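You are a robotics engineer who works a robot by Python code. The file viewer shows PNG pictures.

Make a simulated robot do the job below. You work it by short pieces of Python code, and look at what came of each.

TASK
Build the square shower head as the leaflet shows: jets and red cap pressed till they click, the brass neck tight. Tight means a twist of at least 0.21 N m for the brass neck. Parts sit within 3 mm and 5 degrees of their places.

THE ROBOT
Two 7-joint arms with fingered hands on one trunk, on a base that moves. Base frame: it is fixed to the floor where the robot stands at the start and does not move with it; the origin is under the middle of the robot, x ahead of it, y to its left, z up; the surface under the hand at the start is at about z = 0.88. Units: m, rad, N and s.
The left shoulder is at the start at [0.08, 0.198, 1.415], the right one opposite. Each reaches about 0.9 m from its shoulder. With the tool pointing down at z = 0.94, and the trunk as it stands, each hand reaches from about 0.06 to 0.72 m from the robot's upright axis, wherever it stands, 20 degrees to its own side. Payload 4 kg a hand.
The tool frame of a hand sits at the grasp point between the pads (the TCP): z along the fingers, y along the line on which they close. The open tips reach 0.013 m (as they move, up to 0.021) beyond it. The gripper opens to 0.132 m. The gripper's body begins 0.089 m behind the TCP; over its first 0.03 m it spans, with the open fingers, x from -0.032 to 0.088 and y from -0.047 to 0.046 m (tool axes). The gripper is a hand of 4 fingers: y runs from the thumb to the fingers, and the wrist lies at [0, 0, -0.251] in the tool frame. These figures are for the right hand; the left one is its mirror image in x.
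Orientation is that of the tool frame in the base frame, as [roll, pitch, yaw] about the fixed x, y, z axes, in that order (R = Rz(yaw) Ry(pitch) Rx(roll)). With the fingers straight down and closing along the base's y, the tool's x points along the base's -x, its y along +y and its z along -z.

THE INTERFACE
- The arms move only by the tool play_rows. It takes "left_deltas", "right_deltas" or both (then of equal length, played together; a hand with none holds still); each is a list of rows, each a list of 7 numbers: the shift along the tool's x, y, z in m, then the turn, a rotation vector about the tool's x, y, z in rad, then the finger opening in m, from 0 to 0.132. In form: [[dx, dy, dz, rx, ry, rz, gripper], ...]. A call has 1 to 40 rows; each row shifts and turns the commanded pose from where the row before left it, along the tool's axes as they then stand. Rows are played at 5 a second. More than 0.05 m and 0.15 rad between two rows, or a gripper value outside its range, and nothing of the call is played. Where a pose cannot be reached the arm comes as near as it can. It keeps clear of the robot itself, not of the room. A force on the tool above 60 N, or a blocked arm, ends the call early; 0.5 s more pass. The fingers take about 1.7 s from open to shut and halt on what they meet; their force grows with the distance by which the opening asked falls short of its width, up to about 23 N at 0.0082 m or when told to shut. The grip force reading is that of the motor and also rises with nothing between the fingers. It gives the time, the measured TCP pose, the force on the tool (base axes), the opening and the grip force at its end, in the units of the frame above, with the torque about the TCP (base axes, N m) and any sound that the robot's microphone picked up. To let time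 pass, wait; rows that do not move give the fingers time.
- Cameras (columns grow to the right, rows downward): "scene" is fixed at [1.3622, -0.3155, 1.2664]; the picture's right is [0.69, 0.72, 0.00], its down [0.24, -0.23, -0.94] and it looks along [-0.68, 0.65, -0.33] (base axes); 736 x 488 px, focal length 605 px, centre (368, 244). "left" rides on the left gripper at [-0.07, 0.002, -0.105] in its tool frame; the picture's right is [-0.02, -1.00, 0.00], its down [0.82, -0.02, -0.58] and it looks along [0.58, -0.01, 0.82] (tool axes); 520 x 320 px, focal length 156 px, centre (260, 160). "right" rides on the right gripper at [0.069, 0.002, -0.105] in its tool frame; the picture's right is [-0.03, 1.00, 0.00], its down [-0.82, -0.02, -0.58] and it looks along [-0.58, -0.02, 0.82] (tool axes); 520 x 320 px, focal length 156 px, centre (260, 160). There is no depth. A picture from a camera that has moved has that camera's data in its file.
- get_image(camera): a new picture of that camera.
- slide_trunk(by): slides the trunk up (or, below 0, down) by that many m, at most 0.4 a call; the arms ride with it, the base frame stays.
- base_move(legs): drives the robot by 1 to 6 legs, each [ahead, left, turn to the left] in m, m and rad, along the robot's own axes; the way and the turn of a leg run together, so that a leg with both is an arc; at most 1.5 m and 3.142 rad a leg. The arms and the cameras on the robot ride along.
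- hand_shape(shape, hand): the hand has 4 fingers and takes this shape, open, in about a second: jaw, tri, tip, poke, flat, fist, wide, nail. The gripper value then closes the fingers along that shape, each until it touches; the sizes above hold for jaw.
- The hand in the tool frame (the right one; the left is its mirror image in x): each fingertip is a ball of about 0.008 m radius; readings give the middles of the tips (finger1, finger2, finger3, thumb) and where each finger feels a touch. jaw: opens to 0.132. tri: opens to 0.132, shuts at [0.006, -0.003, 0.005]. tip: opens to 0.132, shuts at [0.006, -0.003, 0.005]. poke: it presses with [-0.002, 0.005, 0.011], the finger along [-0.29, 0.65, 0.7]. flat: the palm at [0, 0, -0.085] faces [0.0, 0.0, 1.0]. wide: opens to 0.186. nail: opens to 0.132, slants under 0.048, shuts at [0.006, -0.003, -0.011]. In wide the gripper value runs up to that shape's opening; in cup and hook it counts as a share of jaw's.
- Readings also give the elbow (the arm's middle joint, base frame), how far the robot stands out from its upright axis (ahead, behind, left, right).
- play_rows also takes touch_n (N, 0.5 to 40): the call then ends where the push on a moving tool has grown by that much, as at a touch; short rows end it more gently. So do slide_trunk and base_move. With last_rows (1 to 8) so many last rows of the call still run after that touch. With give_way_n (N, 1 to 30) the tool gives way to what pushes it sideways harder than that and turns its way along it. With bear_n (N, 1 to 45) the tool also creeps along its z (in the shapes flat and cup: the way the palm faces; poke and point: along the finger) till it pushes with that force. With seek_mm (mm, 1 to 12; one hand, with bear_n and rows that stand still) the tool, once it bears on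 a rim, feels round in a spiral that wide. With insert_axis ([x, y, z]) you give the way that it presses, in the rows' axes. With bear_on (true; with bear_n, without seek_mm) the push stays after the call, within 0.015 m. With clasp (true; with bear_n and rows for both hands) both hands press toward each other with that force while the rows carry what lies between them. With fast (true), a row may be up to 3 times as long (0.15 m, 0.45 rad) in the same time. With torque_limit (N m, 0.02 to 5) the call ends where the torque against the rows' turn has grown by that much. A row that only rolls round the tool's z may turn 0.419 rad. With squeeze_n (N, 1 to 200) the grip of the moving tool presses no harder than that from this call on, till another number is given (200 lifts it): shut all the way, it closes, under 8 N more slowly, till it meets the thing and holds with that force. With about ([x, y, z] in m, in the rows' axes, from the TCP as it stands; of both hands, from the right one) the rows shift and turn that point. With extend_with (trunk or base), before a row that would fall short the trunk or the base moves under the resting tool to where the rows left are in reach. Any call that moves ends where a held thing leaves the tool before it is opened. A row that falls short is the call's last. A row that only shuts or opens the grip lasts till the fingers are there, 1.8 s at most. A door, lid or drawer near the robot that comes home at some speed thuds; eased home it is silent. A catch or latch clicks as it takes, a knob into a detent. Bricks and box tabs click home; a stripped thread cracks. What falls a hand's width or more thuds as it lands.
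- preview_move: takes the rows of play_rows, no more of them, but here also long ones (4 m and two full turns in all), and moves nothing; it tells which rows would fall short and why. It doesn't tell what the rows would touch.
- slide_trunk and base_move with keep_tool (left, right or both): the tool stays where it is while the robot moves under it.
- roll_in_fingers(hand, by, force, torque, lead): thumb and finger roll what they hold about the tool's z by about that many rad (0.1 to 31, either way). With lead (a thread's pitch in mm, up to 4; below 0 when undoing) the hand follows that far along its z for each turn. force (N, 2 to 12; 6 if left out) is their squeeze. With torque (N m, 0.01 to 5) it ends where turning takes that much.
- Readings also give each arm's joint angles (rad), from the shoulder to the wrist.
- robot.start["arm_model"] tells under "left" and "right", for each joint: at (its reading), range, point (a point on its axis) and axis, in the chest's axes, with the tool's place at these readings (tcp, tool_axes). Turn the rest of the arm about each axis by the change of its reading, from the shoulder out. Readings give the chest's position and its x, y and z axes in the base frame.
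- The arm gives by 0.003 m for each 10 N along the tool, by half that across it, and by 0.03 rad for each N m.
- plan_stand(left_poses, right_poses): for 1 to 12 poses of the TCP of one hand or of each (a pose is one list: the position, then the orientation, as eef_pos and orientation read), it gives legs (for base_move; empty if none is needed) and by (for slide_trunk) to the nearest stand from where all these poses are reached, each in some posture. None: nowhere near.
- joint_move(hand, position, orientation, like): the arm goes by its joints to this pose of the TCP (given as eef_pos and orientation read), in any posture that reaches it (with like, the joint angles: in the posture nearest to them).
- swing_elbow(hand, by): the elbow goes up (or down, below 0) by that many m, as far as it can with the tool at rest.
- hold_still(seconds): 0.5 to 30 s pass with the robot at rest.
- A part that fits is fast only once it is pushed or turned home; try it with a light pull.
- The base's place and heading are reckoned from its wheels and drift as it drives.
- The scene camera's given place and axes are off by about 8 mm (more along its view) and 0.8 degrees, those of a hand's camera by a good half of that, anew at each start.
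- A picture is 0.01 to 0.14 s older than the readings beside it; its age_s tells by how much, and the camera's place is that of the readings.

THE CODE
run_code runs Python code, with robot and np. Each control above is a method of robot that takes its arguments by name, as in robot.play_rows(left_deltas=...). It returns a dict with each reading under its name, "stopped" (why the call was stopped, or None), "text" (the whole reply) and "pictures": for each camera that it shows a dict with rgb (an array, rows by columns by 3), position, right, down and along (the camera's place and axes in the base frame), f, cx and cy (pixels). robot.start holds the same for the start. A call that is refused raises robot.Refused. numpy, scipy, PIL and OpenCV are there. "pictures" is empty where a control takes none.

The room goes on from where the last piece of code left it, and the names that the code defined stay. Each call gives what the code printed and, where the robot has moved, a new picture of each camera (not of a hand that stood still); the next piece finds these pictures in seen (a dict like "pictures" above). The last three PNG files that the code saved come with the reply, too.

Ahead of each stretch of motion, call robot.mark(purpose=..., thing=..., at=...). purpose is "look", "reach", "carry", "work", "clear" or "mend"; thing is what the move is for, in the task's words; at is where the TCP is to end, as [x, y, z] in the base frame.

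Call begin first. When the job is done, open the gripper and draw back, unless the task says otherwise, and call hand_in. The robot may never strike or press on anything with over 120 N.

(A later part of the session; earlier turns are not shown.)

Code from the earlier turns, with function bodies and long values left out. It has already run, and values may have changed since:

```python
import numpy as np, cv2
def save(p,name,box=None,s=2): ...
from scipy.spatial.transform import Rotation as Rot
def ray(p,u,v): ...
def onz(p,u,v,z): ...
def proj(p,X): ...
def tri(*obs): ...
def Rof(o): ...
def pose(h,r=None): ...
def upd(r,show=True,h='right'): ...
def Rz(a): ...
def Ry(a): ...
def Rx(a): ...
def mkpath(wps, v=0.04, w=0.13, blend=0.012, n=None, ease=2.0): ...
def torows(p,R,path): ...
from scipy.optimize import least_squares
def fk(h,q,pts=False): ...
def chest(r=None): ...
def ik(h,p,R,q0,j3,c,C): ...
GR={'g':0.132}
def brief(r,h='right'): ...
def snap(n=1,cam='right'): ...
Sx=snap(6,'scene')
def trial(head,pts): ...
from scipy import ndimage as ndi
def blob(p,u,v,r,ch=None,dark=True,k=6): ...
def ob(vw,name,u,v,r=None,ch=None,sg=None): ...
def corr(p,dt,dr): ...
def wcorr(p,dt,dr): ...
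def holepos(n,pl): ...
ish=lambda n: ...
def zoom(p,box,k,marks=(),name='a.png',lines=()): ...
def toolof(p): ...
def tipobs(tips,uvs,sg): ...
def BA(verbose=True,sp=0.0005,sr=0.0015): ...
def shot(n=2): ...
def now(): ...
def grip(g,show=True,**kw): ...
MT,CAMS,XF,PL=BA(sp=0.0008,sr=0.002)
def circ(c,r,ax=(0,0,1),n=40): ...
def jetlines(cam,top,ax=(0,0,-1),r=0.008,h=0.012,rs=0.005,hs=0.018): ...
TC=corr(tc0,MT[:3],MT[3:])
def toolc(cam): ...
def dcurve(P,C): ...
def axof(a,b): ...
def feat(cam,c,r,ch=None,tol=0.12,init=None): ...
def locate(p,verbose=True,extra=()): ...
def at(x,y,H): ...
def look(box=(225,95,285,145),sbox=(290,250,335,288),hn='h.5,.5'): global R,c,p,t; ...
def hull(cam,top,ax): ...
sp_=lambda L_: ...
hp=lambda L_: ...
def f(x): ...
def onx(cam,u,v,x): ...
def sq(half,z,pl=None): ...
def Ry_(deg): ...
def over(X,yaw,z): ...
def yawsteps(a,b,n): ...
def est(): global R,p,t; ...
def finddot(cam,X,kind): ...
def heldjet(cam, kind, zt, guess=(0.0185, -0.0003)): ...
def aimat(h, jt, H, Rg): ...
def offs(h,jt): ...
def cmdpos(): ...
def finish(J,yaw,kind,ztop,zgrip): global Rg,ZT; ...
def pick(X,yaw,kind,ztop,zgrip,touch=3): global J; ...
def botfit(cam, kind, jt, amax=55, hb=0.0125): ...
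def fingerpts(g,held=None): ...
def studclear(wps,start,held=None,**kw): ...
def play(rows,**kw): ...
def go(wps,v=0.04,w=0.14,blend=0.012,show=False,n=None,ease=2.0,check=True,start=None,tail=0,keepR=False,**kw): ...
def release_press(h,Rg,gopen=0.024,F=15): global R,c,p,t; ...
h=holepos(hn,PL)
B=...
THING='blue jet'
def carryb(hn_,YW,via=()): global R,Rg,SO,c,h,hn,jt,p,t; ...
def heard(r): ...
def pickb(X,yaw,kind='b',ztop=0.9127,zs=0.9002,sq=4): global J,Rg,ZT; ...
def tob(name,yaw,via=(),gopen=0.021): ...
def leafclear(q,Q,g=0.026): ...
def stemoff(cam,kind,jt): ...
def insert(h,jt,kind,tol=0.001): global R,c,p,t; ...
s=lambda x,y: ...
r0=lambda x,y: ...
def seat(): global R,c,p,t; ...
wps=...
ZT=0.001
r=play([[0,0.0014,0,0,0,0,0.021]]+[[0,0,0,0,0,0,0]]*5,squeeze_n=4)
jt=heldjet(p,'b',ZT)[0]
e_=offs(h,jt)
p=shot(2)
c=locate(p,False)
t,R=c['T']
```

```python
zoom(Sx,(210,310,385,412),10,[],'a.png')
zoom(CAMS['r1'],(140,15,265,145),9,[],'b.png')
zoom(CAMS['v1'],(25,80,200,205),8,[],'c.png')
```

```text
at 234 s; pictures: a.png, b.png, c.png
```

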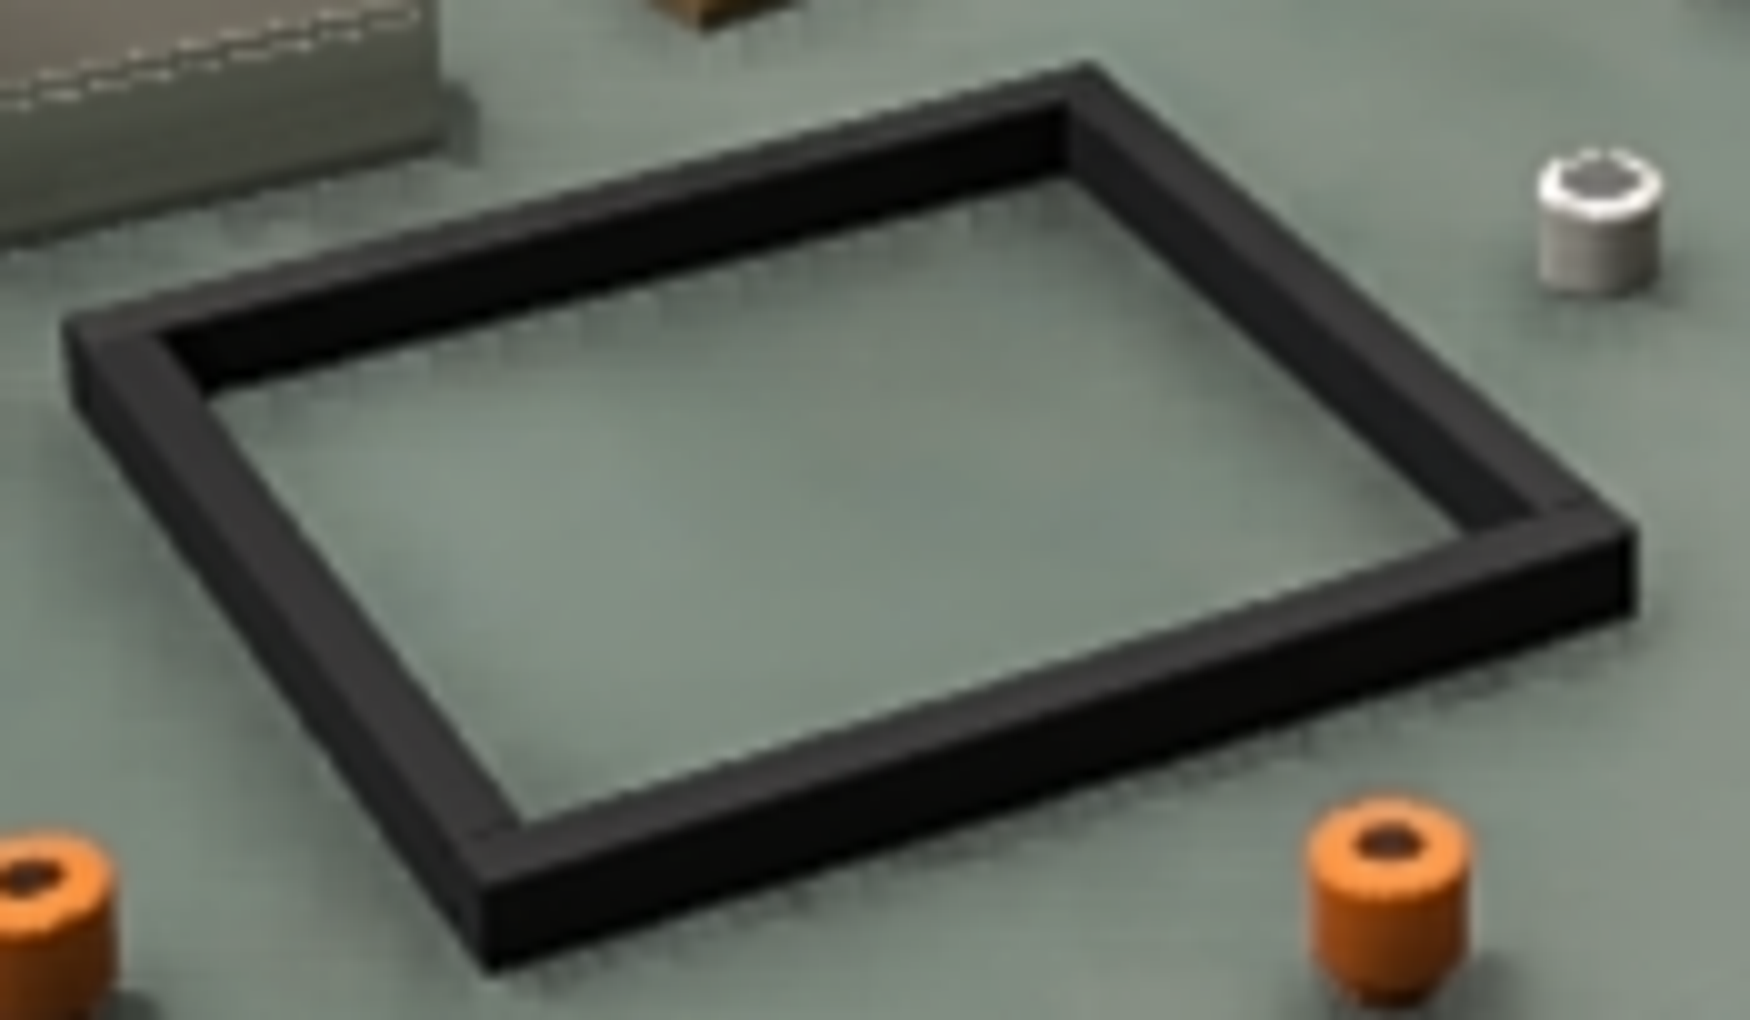

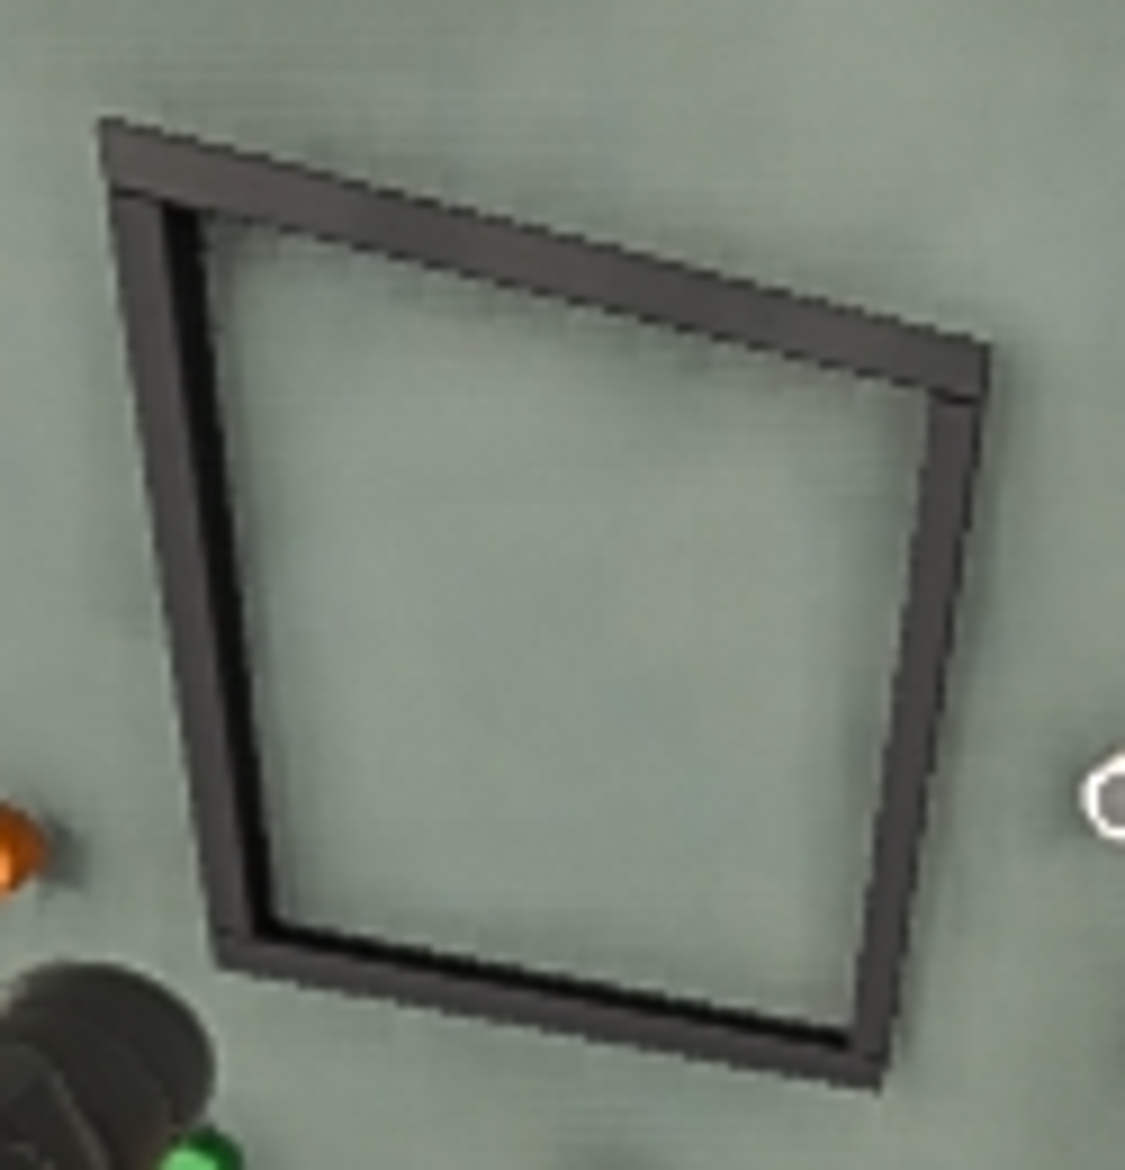

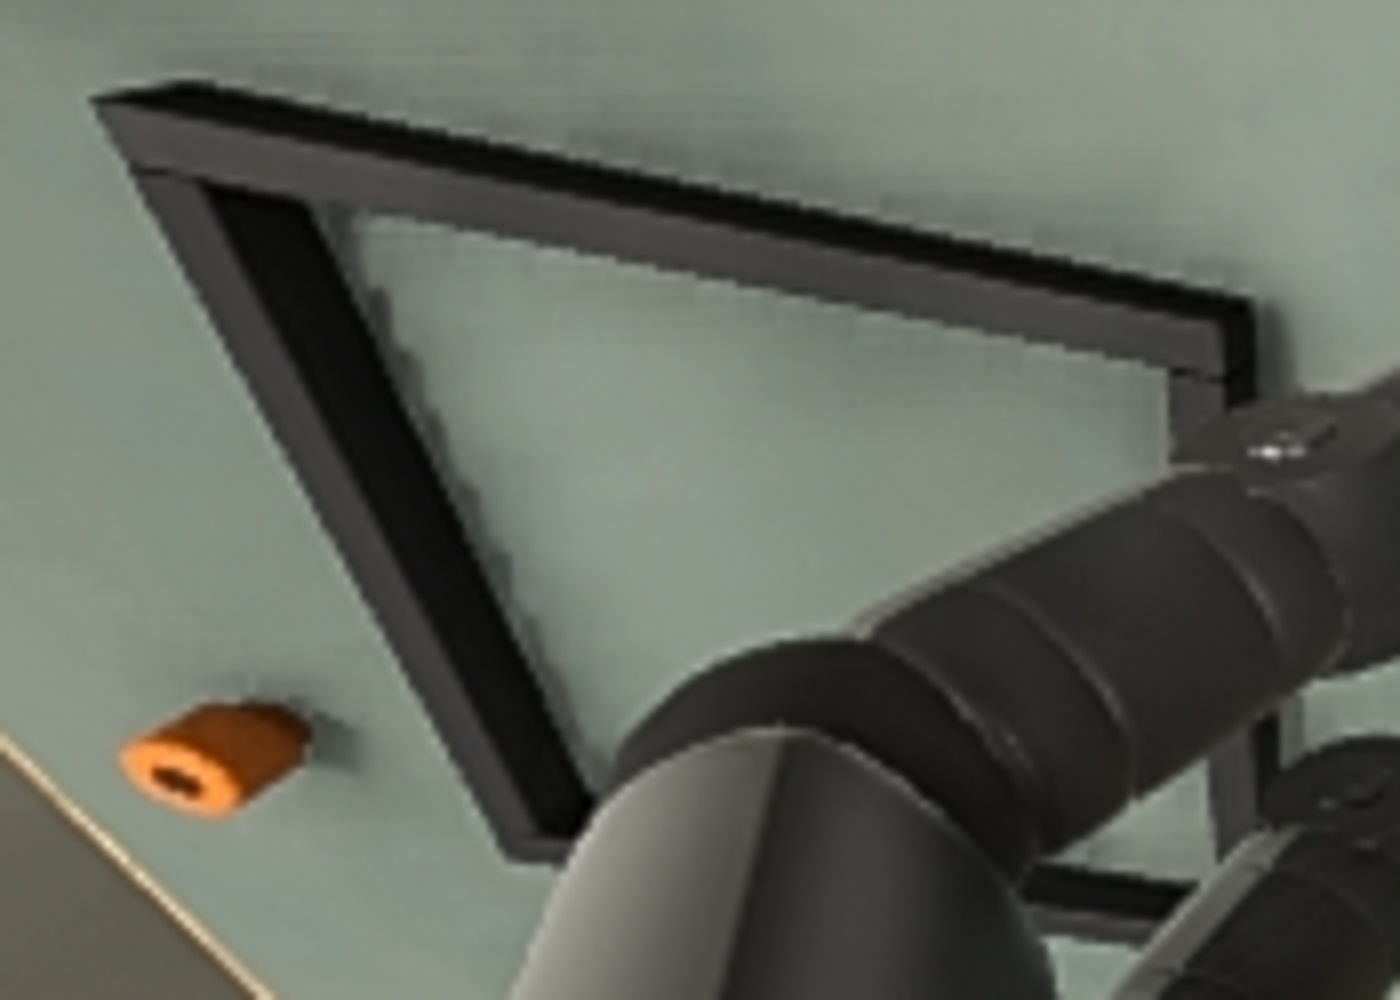

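```python
GO=[]
for cam,o,k,L_ in [(CAMS['s'],(210,310),10,[((-1,-1,'o',1),(58,321)),((1,-1,'o',1),(487,885)),((1,1,'o',1),(1638,527)),((-1,1,'o',1),(1090,56)),((1,-1,'o',0),(490,977)),((1,1,'o',0),(1637,617)),((-1,-1,'o',0),(72,405)),((-1,1,'i',0),(1069,178)),((-1,1,'i',1),(1067,102)),((1,-1,'i',1),(530,826))]),
  (CAMS['r1'],(140,15),9,[((-1,-1,'o',1),(97,115)),((-1,1,'o',1),(993,345)),((1,1,'o',1),(882,1093)),((1,-1,'o',1),(216,968)),((-1,1,'i',1),(930,392)),((-1,-1,'i',1),(162,203)),((1,1,'i',1),(848,1050))]),
  (CAMS['v1'],(25,80),8,[((-1,-1,'o',1),(88,98)),((-1,-1,'o',0),(180,80)),((-1,1,'o',0),(1257,297)),((-1,1,'o',1),(1222,317)),((-1,1,'i',1),(1168,370)),((-1,-1,'i',1),(195,178)),((1,-1,'o',1),(503,860))])]:
    GO+=[(cam,a,np.array(o)+np.array(b)/k) for a,b in L_]
def gpt(x,a): hw=x[4] if a[2]=='o' else x[5];return x[:3]+Rz(x[3])@np.array([a[0]*hw,a[1]*hw,a[3]*x[6]])
s_=least_squares(lambda x:np.ravel([proj(cam,gpt(x,a))-uv for cam,a,uv in GO]),[0.838,0.075,0.893,-0.22,0.07,0.061,0.012],x_scale=0.001);GK=s_.x;print(GK,np.degrees(GK[3]),np.abs(s_.fun).max(),s_.fun.std())
```

```text
[ 0.8407  0.0765  0.8935 -0.2168  0.0711  0.0625  0.0115] -12.421078865304521 0.8775655096981012 0.3251421685698372
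at 234 s; pictures: none, as the robot has not moved
```

```python
robot.mark(purpose='clear',thing='blue jet',at=list(t+[0,0,0.03]))
play([[0,0,-0.0005,0,0,0,.020],[0,0,-0.001,0,0,0,.020],[0,0,-0.001,0,0,0,.020]]);t1=t+[0,0,0.0025]
YG=np.degrees(GK[3]);Rg=Ry_(YG)
robot.mark(purpose='reach',thing='gasket',at=[GK[0],GK[1],0.905])
r=go([(t1+[0,0,0.018],R,.02),(t1+[0.003,-0.004,0.033],R,.025),([0.74,0.125,0.955],Ry_(-45),0.08),([GK[0],GK[1],0.945],Rg,0.132)],start=(t1,R),v=0.03,blend=0.006);print(r['stopped'])
if not r['stopped']:
    r=upd(robot.hand_shape(shape='wide',hand='right'),False);brief(r);GR['g']=0.186
    est();zoom(p,(60,0,460,300),3.5,[],'a.png',[proj(p,sq(GK[4],GK[6],GK)),proj(p,sq(GK[5],GK[6],GK))]);zoom(snap(6,'scene'),(190,190,410,420),4.5,[],'b.png')
```

```text
None
t 240.1 stopped: None
right_eef_pos: [0.8408, 0.0736, 0.9452]
right_orientation: [3.138, -0.002, 2.922]
right_contact_force: [-0.1, 0.5, 0.4]
right_moment: [0.0, -0.02, 0.03]
right_finger_gap: 0.186
right_grip_force: 0.0
right_fingertips: [[0.0174, 0.1009, -0.0117], [-0.0175, 0.1017, -0.0116], [-0.0179, -0.1022, -0.0118], [0.0196, -0.1007, -0.0144]]
right_joint angles: [0.374, 0.274, 0.333, 1.269, 2.241, 2.393, 0.927]
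chest position: [0.2167, 0.2021, 1.4204]
at 240 s; pictures: scene, right, a.png, b.png
```

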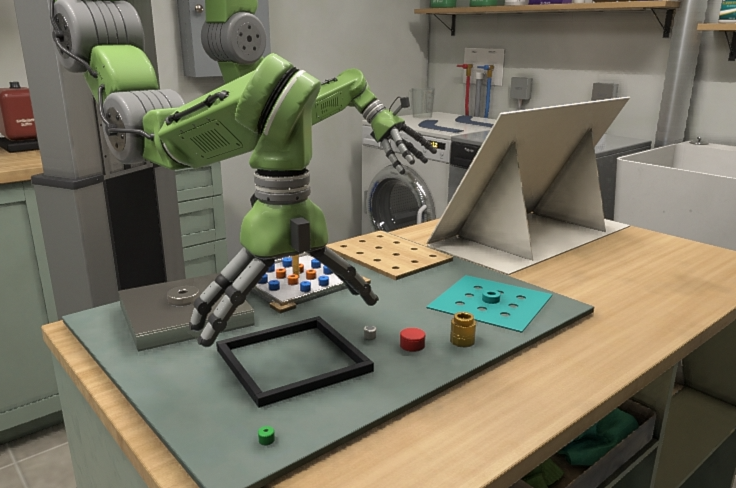

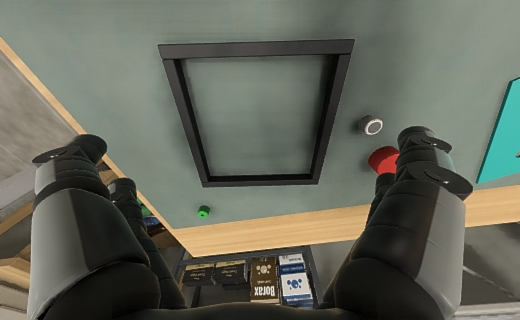

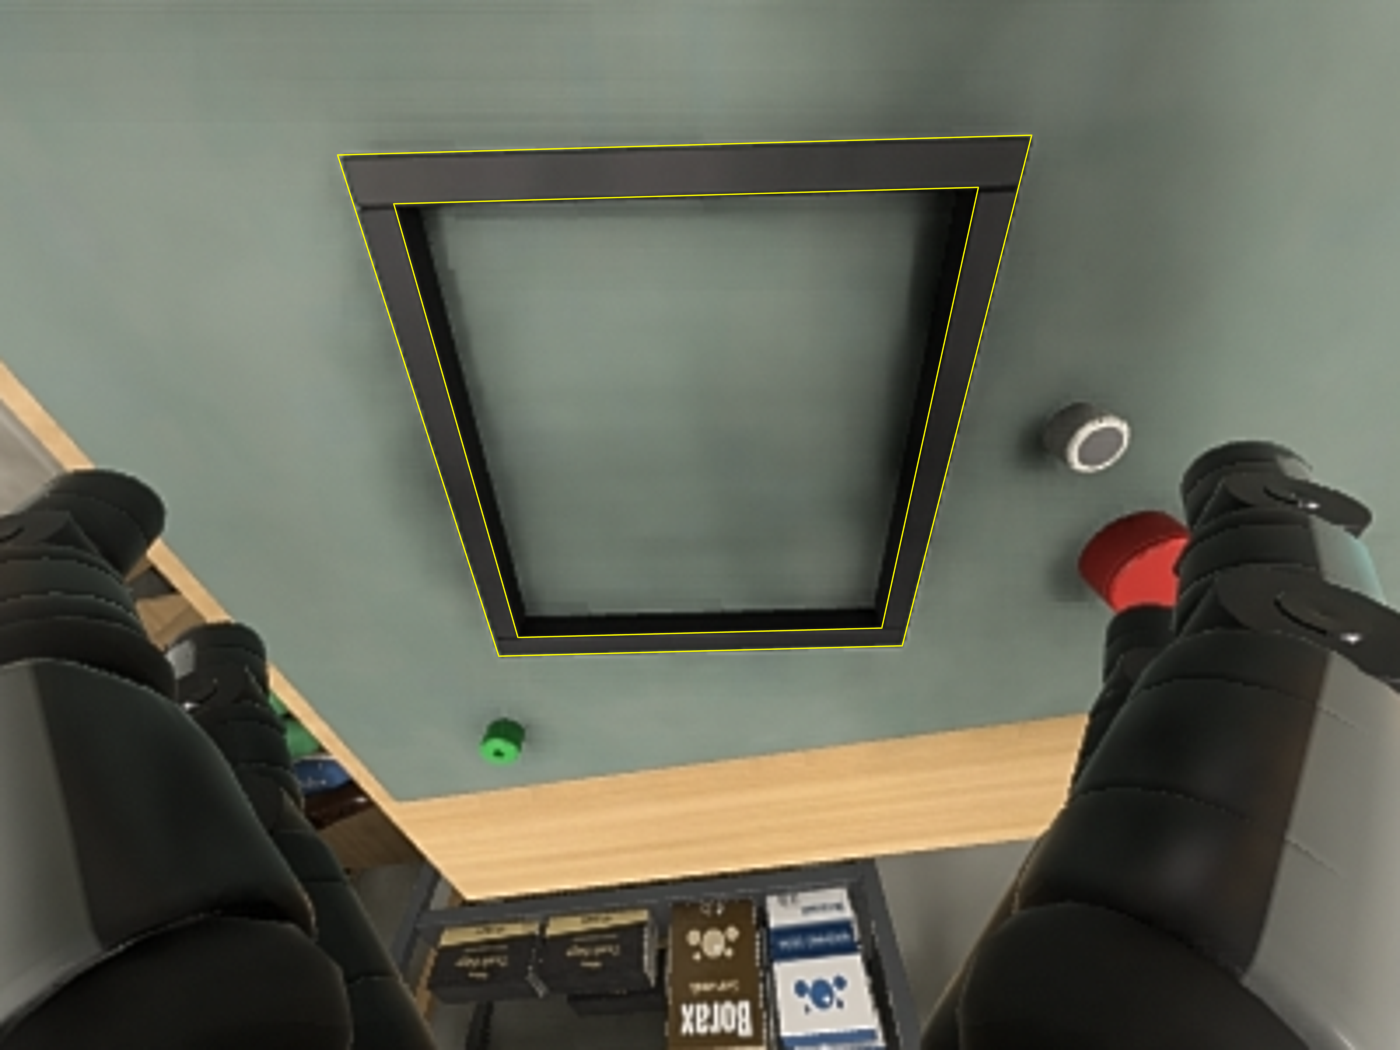

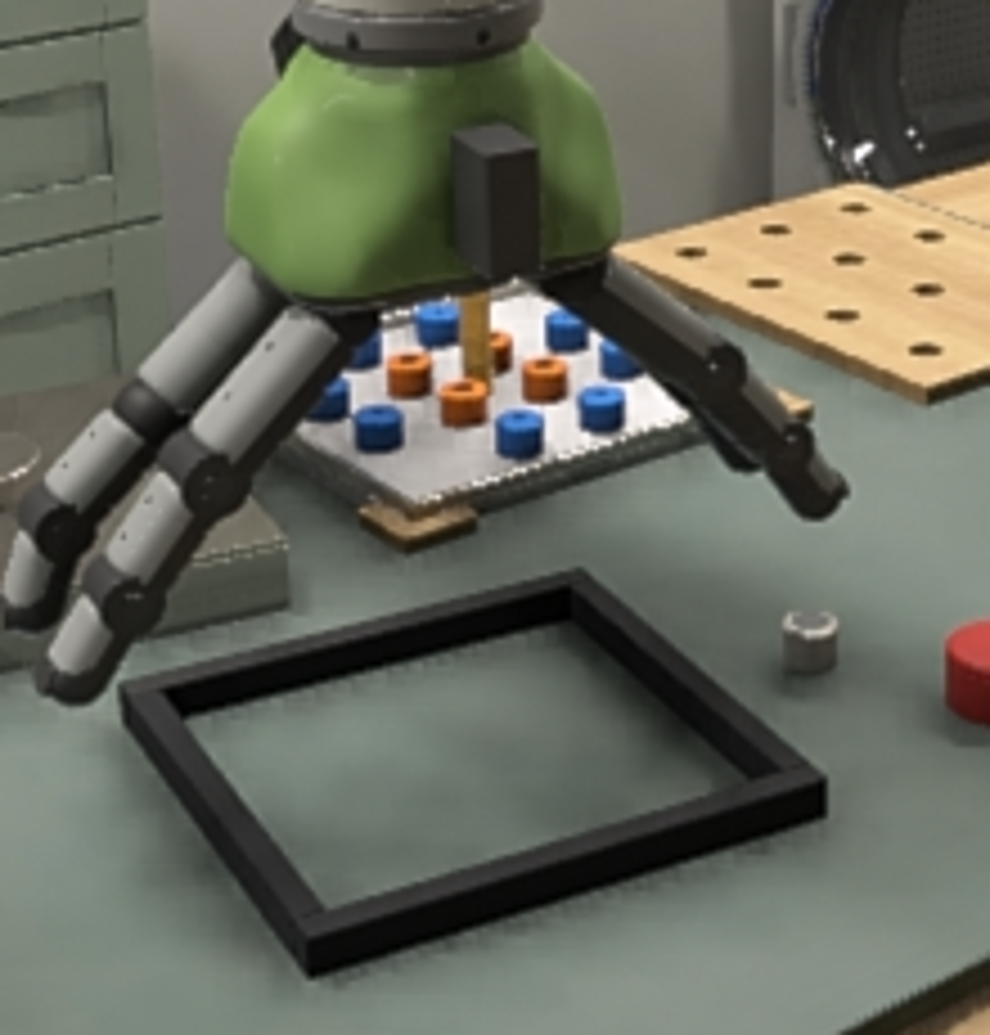

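```python
r=go([([GK[0],GK[1],0.922],Rg,0.154)],start=(t,R),v=0.008,tail=1);brief(r)
est();zoom(p,(60,0,460,300),3.5,[],'a.png',[proj(p,sq(GK[4],GK[6],GK)),proj(p,sq(GK[5],GK[6],GK))]);zoom(snap(6,'scene'),(190,210,410,420),5,[],'b.png')
for nm,uv in dict(f1=(0,0)).items(): pass
print(R.T@(GK[:3]-t))
```

```text
t 241.8 stopped: None
right_eef_pos: [0.8427, 0.0778, 0.9213]
right_orientation: [-3.139, 0.003, 2.921]
right_contact_force: [-0.3, -0.5, 0.2]
right_moment: [0.02, 0.03, 0.02]
right_finger_gap: 0.1569
right_grip_force: 0.0
right_fingertips: [[0.0174, 0.0838, -0.001], [-0.0183, 0.0832, -0.0008], [-0.0177, -0.0844, -0.0006], [0.019, -0.0839, -0.002]]
right_joint angles: [0.361, 0.298, 0.264, 1.248, 2.32, 2.267, 1.023]
right joints allow a turn about the tool's z of: [1.92, -4.189]
chest position: [0.2166, 0.202, 1.4204]
[ 0.0012 -0.0022  0.0277]
at 242 s; pictures: scene, right, a.png, b.png
```

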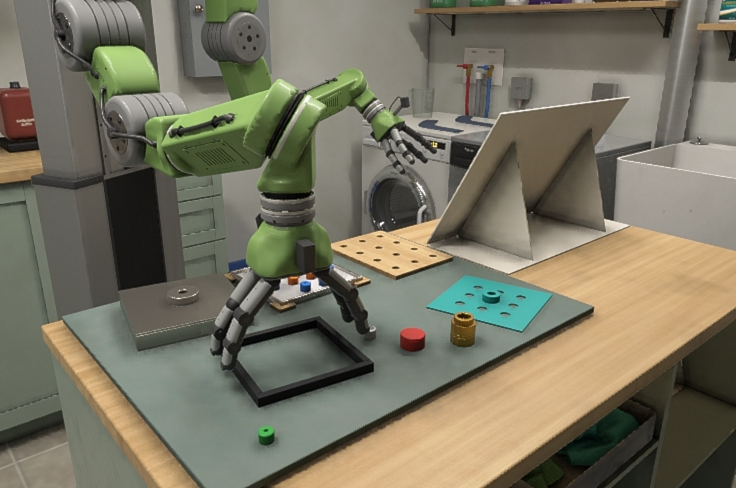

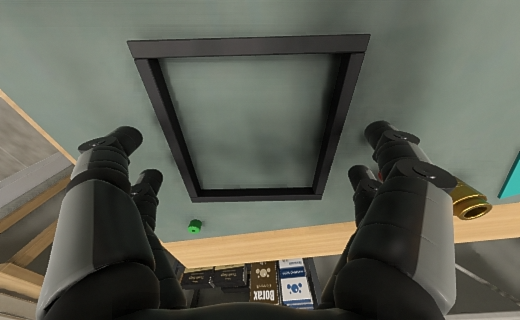

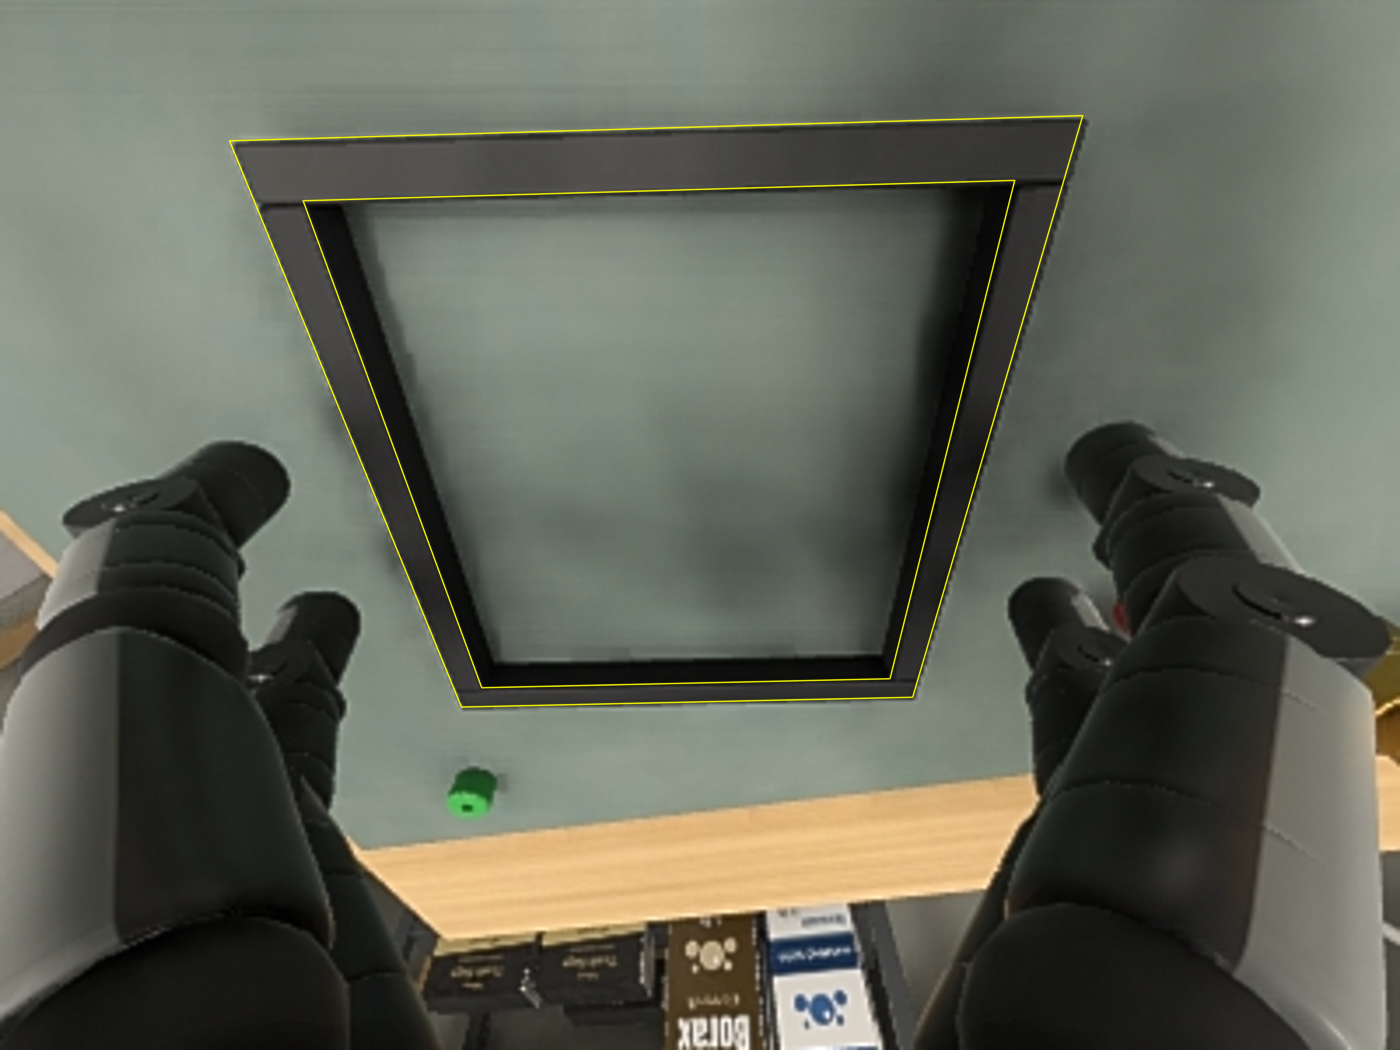

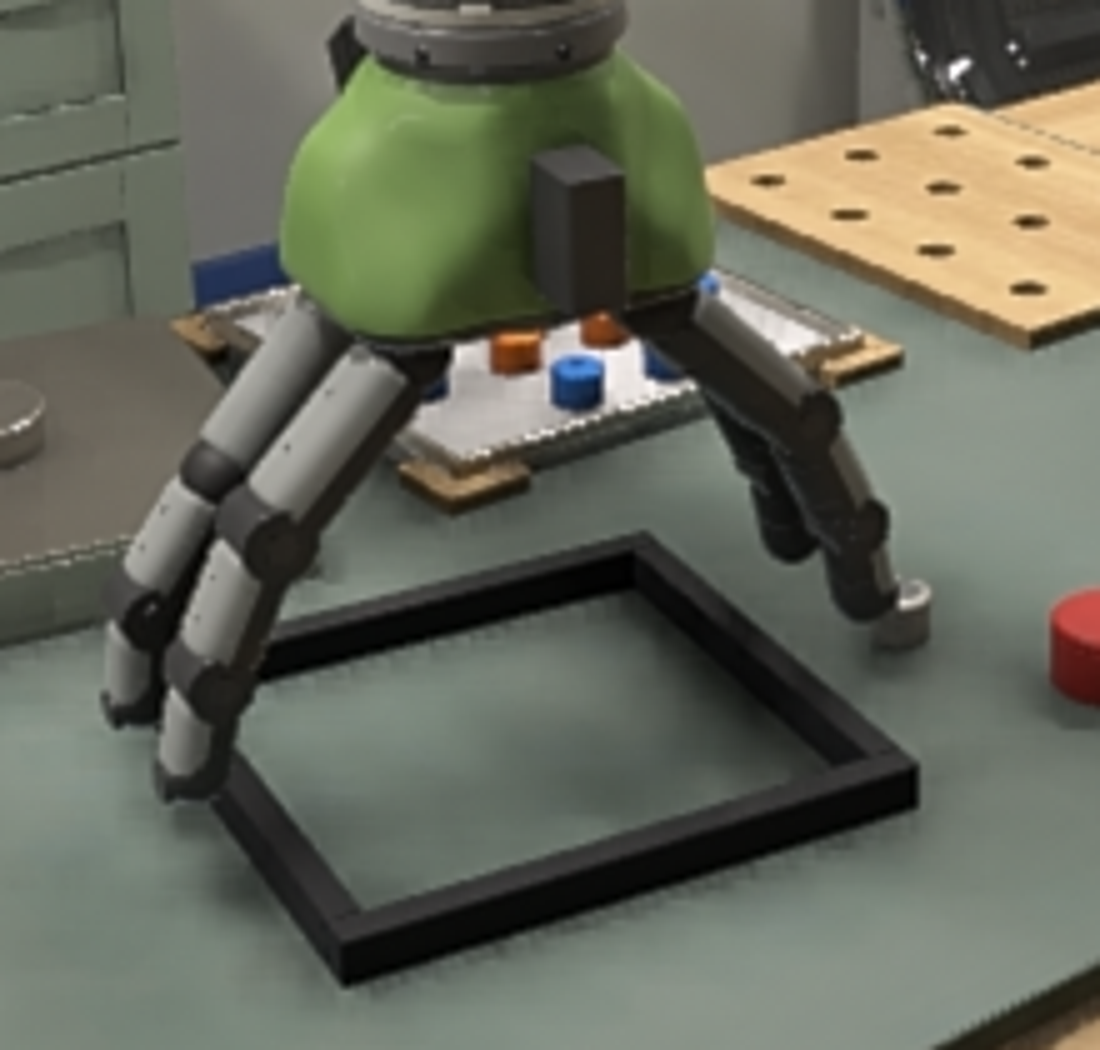

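```python
r=go([([GK[0],GK[1],0.909],R,0.149)],start=(t,R),v=0.006,touch_n=2);print(r['stopped'],r['right_eef_pos'],r['right_fingertips'])
est();print(R.T@(GK[:3]-t))
e_=R.T@(GK[:3]-t);g=GR['g']
r=play([[e_[0]*0.7,e_[1]*0.7,0.001,0,0,0,g]]+[[0,0,0.001,0,0,0,g]]*8,touch_n=1.5);brief(r)
est();print(t,R.T@(GK[:3]-t))
```

```text
None [0.8416, 0.0753, 0.9084] [[0.0177, 0.0824, -0.0004], [-0.0183, 0.0826, 0.0], [-0.0182, -0.0831, 0.0004], [0.019, -0.0821, -0.0005]]
[0.0006 0.0003 0.0151]
t 245.4 stopped: None
right_eef_pos: [0.8407, 0.0758, 0.9012]
right_orientation: [-3.139, 0.003, 2.921]
right_contact_force: [0.5, -1.1, -0.2]
right_moment: [0.01, -0.02, 0.02]
right_finger_gap: 0.15
right_grip_force: 0.1
right_fingertips: [[0.0177, 0.0824, -0.0004], [-0.0183, 0.0826, 0.0], [-0.0182, -0.0831, 0.0004], [0.0187, -0.0831, -0.0002]]
right_joint angles: [0.365, 0.304, 0.222, 1.23, 2.374, 2.182, 1.073]
right joints allow a turn about the tool's z of: [1.92, -4.189]
chest position: [0.2167, 0.2021, 1.4204]
[0.8404 0.0756 0.9009] [-0.0001  0.0009  0.0074]
at 245 s; pictures: scene, right
```

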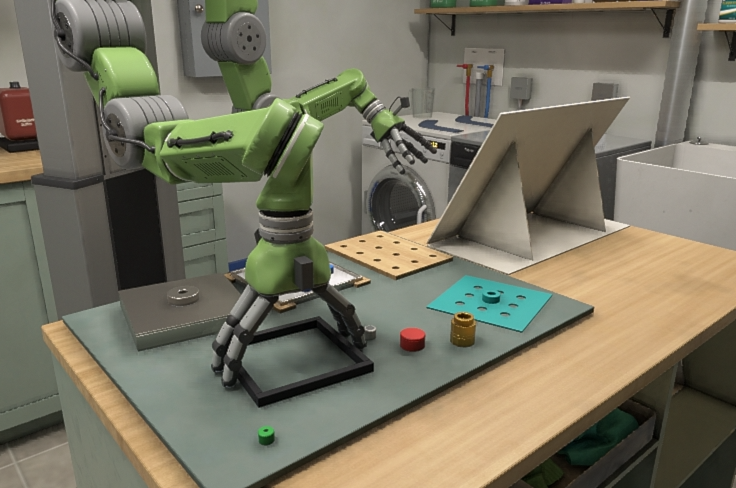

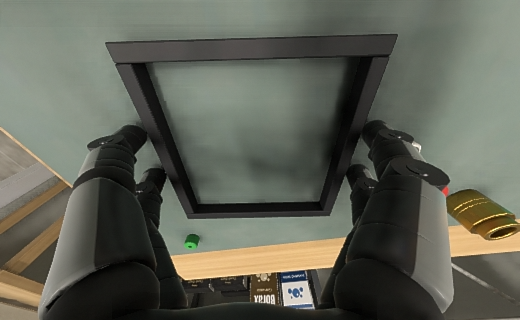

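```python
r=play([[0,0.0005,-0.001,0,0,0,0]]+[[0,0,0,0,0,0,0]]*4,squeeze_n=8,bear_n=2);brief(r)
est();print(t,R.T@(GK[:3]-t));zoom(snap(6,'scene'),(190,290,410,420),7,[],'b.png')
```

```text
t 246.5 stopped: None
right_eef_pos: [0.8419, 0.0763, 0.9032]
right_orientation: [-3.137, 0.005, 2.921]
right_contact_force: [0.1, -0.8, 2.8]
right_mean force: [0.0, -0.31, 1.49]
right_moment: [0.02, -0.01, -0.02]
right_finger_gap: 0.1419
right_grip_force: 7.5
right_fingertips: [[0.0179, 0.0783, 0.0024], [-0.0176, 0.0785, 0.0017], [-0.0179, -0.077, 0.0037], [0.0186, -0.0772, 0.003]]
right_touch: [[0.0186, 0.0722, -0.0024], [-0.0179, 0.0717, -0.0022], [-0.0178, -0.0713, -0.0004], [0.0189, -0.0714, -0.0004]]
right_joint angles: [0.363, 0.307, 0.222, 1.229, 2.372, 2.182, 1.075]
right joints allow a turn about the tool's z of: [1.92, -4.189]
chest position: [0.2163, 0.2021, 1.4205]
[0.8408 0.0761 0.9025] [0.0003 0.0003 0.009 ]
at 247 s; pictures: scene, right, b.png
```

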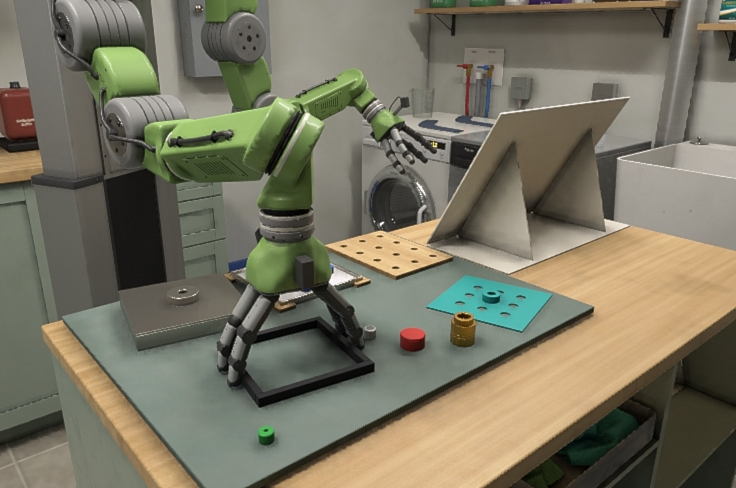

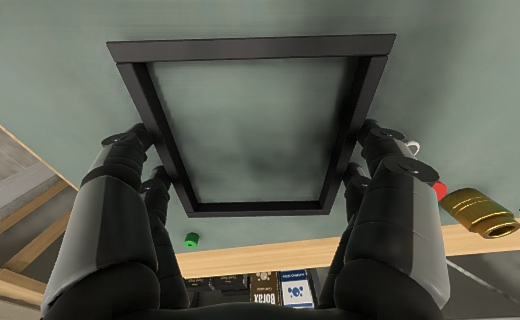

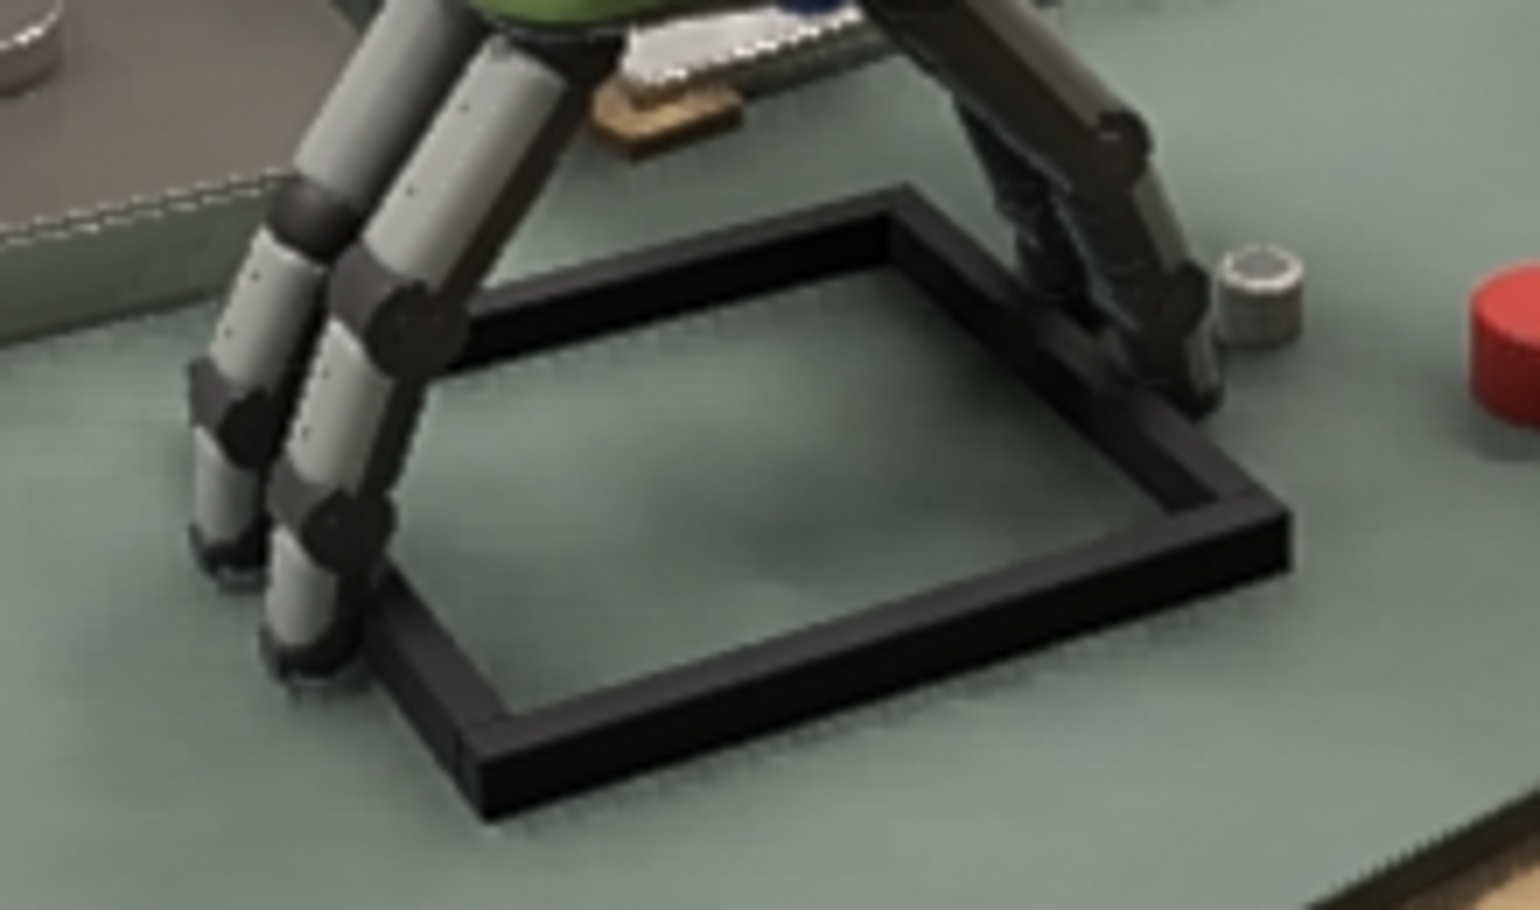

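```python
def edgefit(cam,img,segs,x0,gray,sign,prior,W=3,iters=3,minc=12):
    # segs(x)-> list of (P0,P1) 3D with the inside on the left seen from above; finds the edge along normals
    x=np.array(x0,float)
    for it in range(iters):
        O=[]
        for i,(a,b,cen) in enumerate(segs(x)):
            for s in np.linspace(0.04,0.96,40):
                u=proj(cam,a+(b-a)*s);d=proj(cam,a+(b-a)*(s+0.01))-u;nn=np.array([d[1],-d[0]])/np.linalg.norm(d)
                if nn@(proj(cam,a+(b-a)*s+(a+b-2*cen)*0.02)-u)<0: nn=-nn
                rr=np.arange(-W-1,W+1.01,0.1);P=u+rr[:,None]*nn-0.5
                if P.min()<0 or P[:,0].max()>img.shape[1]-1 or P[:,1].max()>img.shape[0]-1: continue
                v=ndi.map_coordinates(gray,[P[:,1],P[:,0]],order=3,prefilter=False);gq=sign*(v[12:]-v[:-12]);j=gq.argmax()
                if gq[j]>minc and 0<j<len(gq)-1: O.append((i,s,u+rr[j+6]*nn,nn))
        def f(y):
            S_=segs(y);return np.r_[[(proj(cam,S_[i][0]+(S_[i][1]-S_[i][0])*s)-q)@nn/0.3 for i,s,q,nn in O],(y-x0)/prior]
        s_=least_squares(f,x,x_scale=np.minimum(prior,0.01),loss='cauchy');x=s_.x;W=max(2,W-1)
    return x,len(O),np.median(np.abs(s_.fun[:len(O)]))*0.3
def sqsegs(x,hw):
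    Q=Rot.from_rotvec(x[3:6]).as_matrix();C=[x[:3]+Q@np.array([a*hw,b*hw,0]) for a,b in [(1,1),(1,-1),(-1,-1),(-1,1)]]
    return [(C[i],C[(i+1)%4],x[:3]) for i in range(4)]
def gaskin(cam,x0):
    gray=ndi.spline_filter(cam['rgb'][...,1].astype(float))
    return edgefit(TC,cam['rgb'],lambda x:sqsegs(x,GK[4]),x0,gray,1,np.array([.005,.005,.005,.05,.05,.05]))
G0=gaskin(p,np.array([0,0,-0.0025,0,0,0]));print(G0)
robot.mark(purpose='carry',thing='gasket',at=[PL[0],PL[1],0.912])
r=go([(t+[0,0,0.022],R)],start=(t,R),v=0.008,tail=2);brief(r)
est();G1=gaskin(p,G0[0]);print(G1)
```

```text
(array([-0.0005,  0.0006, -0.0031, -0.0015,  0.0058, -0.0022]), 141, np.float64(0.10498400272318668))
t 248.0 stopped: None
right_eef_pos: [0.8405, 0.0764, 0.9232]
right_orientation: [-3.139, 0.003, 2.921]
right_contact_force: [0.3, -0.2, -0.1]
right_mean force: [-0.01, 0.12, -0.57]
right_moment: [0.0, 0.01, 0.0]
right_finger_gap: 0.1412
right_grip_force: 7.5
right_fingertips: [[0.0183, 0.0778, 0.0029], [-0.0176, 0.0785, 0.0017], [-0.0179, -0.077, 0.0037], [0.0186, -0.0772, 0.003]]
right_touch: [[0.0183, 0.0725, -0.0019], [-0.0181, 0.0719, -0.0023], [-0.0177, -0.0711, -0.0024], [0.0191, -0.071, -0.0025]]
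right_joint angles: [0.363, 0.288, 0.272, 1.255, 2.313, 2.281, 1.011]
right joints allow a turn about the tool's z of: [1.92, -4.189]
chest position: [0.2167, 0.202, 1.4204]
(array([-0.0004,  0.0005, -0.0029, -0.0018,  0.0026, -0.0025]), 140, np.float64(0.10367958147560576))
at 248 s; pictures: scene, right
```

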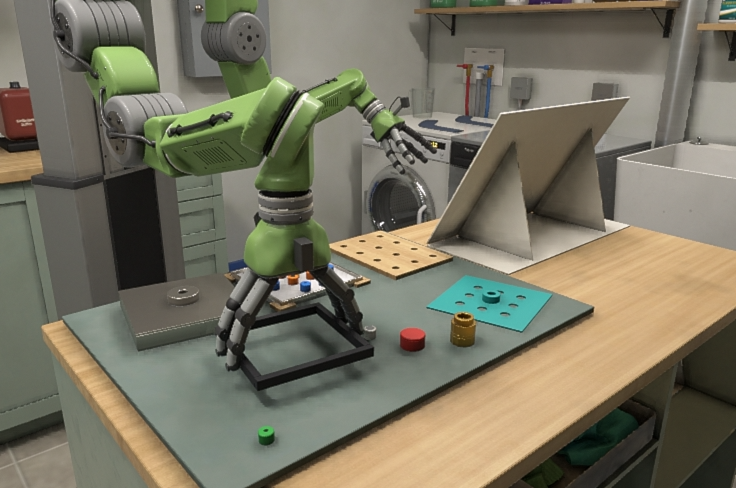

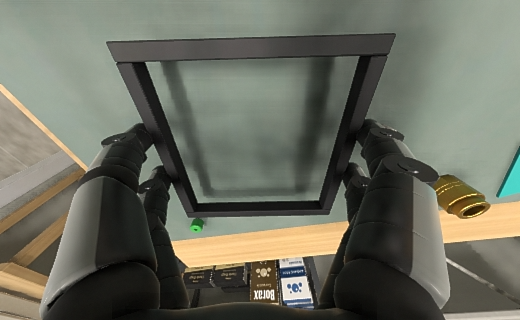

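```python
YP=np.degrees(PL[3]);Rg=Ry_(YP)
r=go([(t+[-0.005,0.004,0.035],R),([0.77,0.13,0.969],Ry_(-9)),([PL[0],PL[1],0.969],Rg),([PL[0],PL[1],0.925],Rg)],start=(t,R),v=0.028,blend=0.007);print(r['stopped'],r['right_joint angles'],r.get('right_touch'))
def gerr(G):
    # gasket's lower centre and turn against the plate, in plate axes
    Q=R@Rot.from_rotvec(G[3:6]).as_matrix();cb=t+R@G[:3]+Q@[0,0,0.0118]
    return Rg.T@(cb-PL[:3]),np.degrees(Rot.from_matrix(Rg.T@Q).as_rotvec())
p=shot(3);c=locate(p);t,R=c['T'];G1=gaskin(p,G1[0]);print(G1,gerr(G1[0]))
zoom(c,(80,10,440,240),4,[],'a.png',[proj(c,sq(0.075,0.0045))])
```

```text
None [-0.145, -0.29, 0.546, 1.662, 2.175, 2.473, 1.215] [[0.0182, 0.0707, -0.0017], [-0.0178, 0.0724, -0.0023], [-0.018, -0.071, -0.0013], [0.019, -0.0703, -0.0026]]
locate [ 0.0008 -0.0013 -0.0007  0.0004 -0.0005  0.002 ] [('h.5,.5', np.float64(0.95), 0.1), ('h.5,-.5', np.float64(0.94), 0.05), ('h-.5,.5', np.float64(0.97), 0.02), ('h-.5,-.5', np.float64(0.97), 0.03), ('h1,.5', np.float64(0.97), 0.05), ('h1,-.5', np.float64(0.92), 0.02), ('h-1,.5', np.float64(0.94), 0.09), ('h-1,-.5', np.float64(0.94), 0.06), ('h.5,-1', np.float64(0.95), 0.14), ('h-.5,-1', np.float64(0.93), 0.06)]
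(array([-0.0004,  0.0001, -0.0027,  0.0001,  0.0102, -0.0029]), 127, np.float64(0.10477737139473524)) (array([-0.0019, -0.0009, -0.0158]), array([ 0.1788,  0.4319, -0.233 ]))
at 251 s; pictures: scene, right, a.png
```

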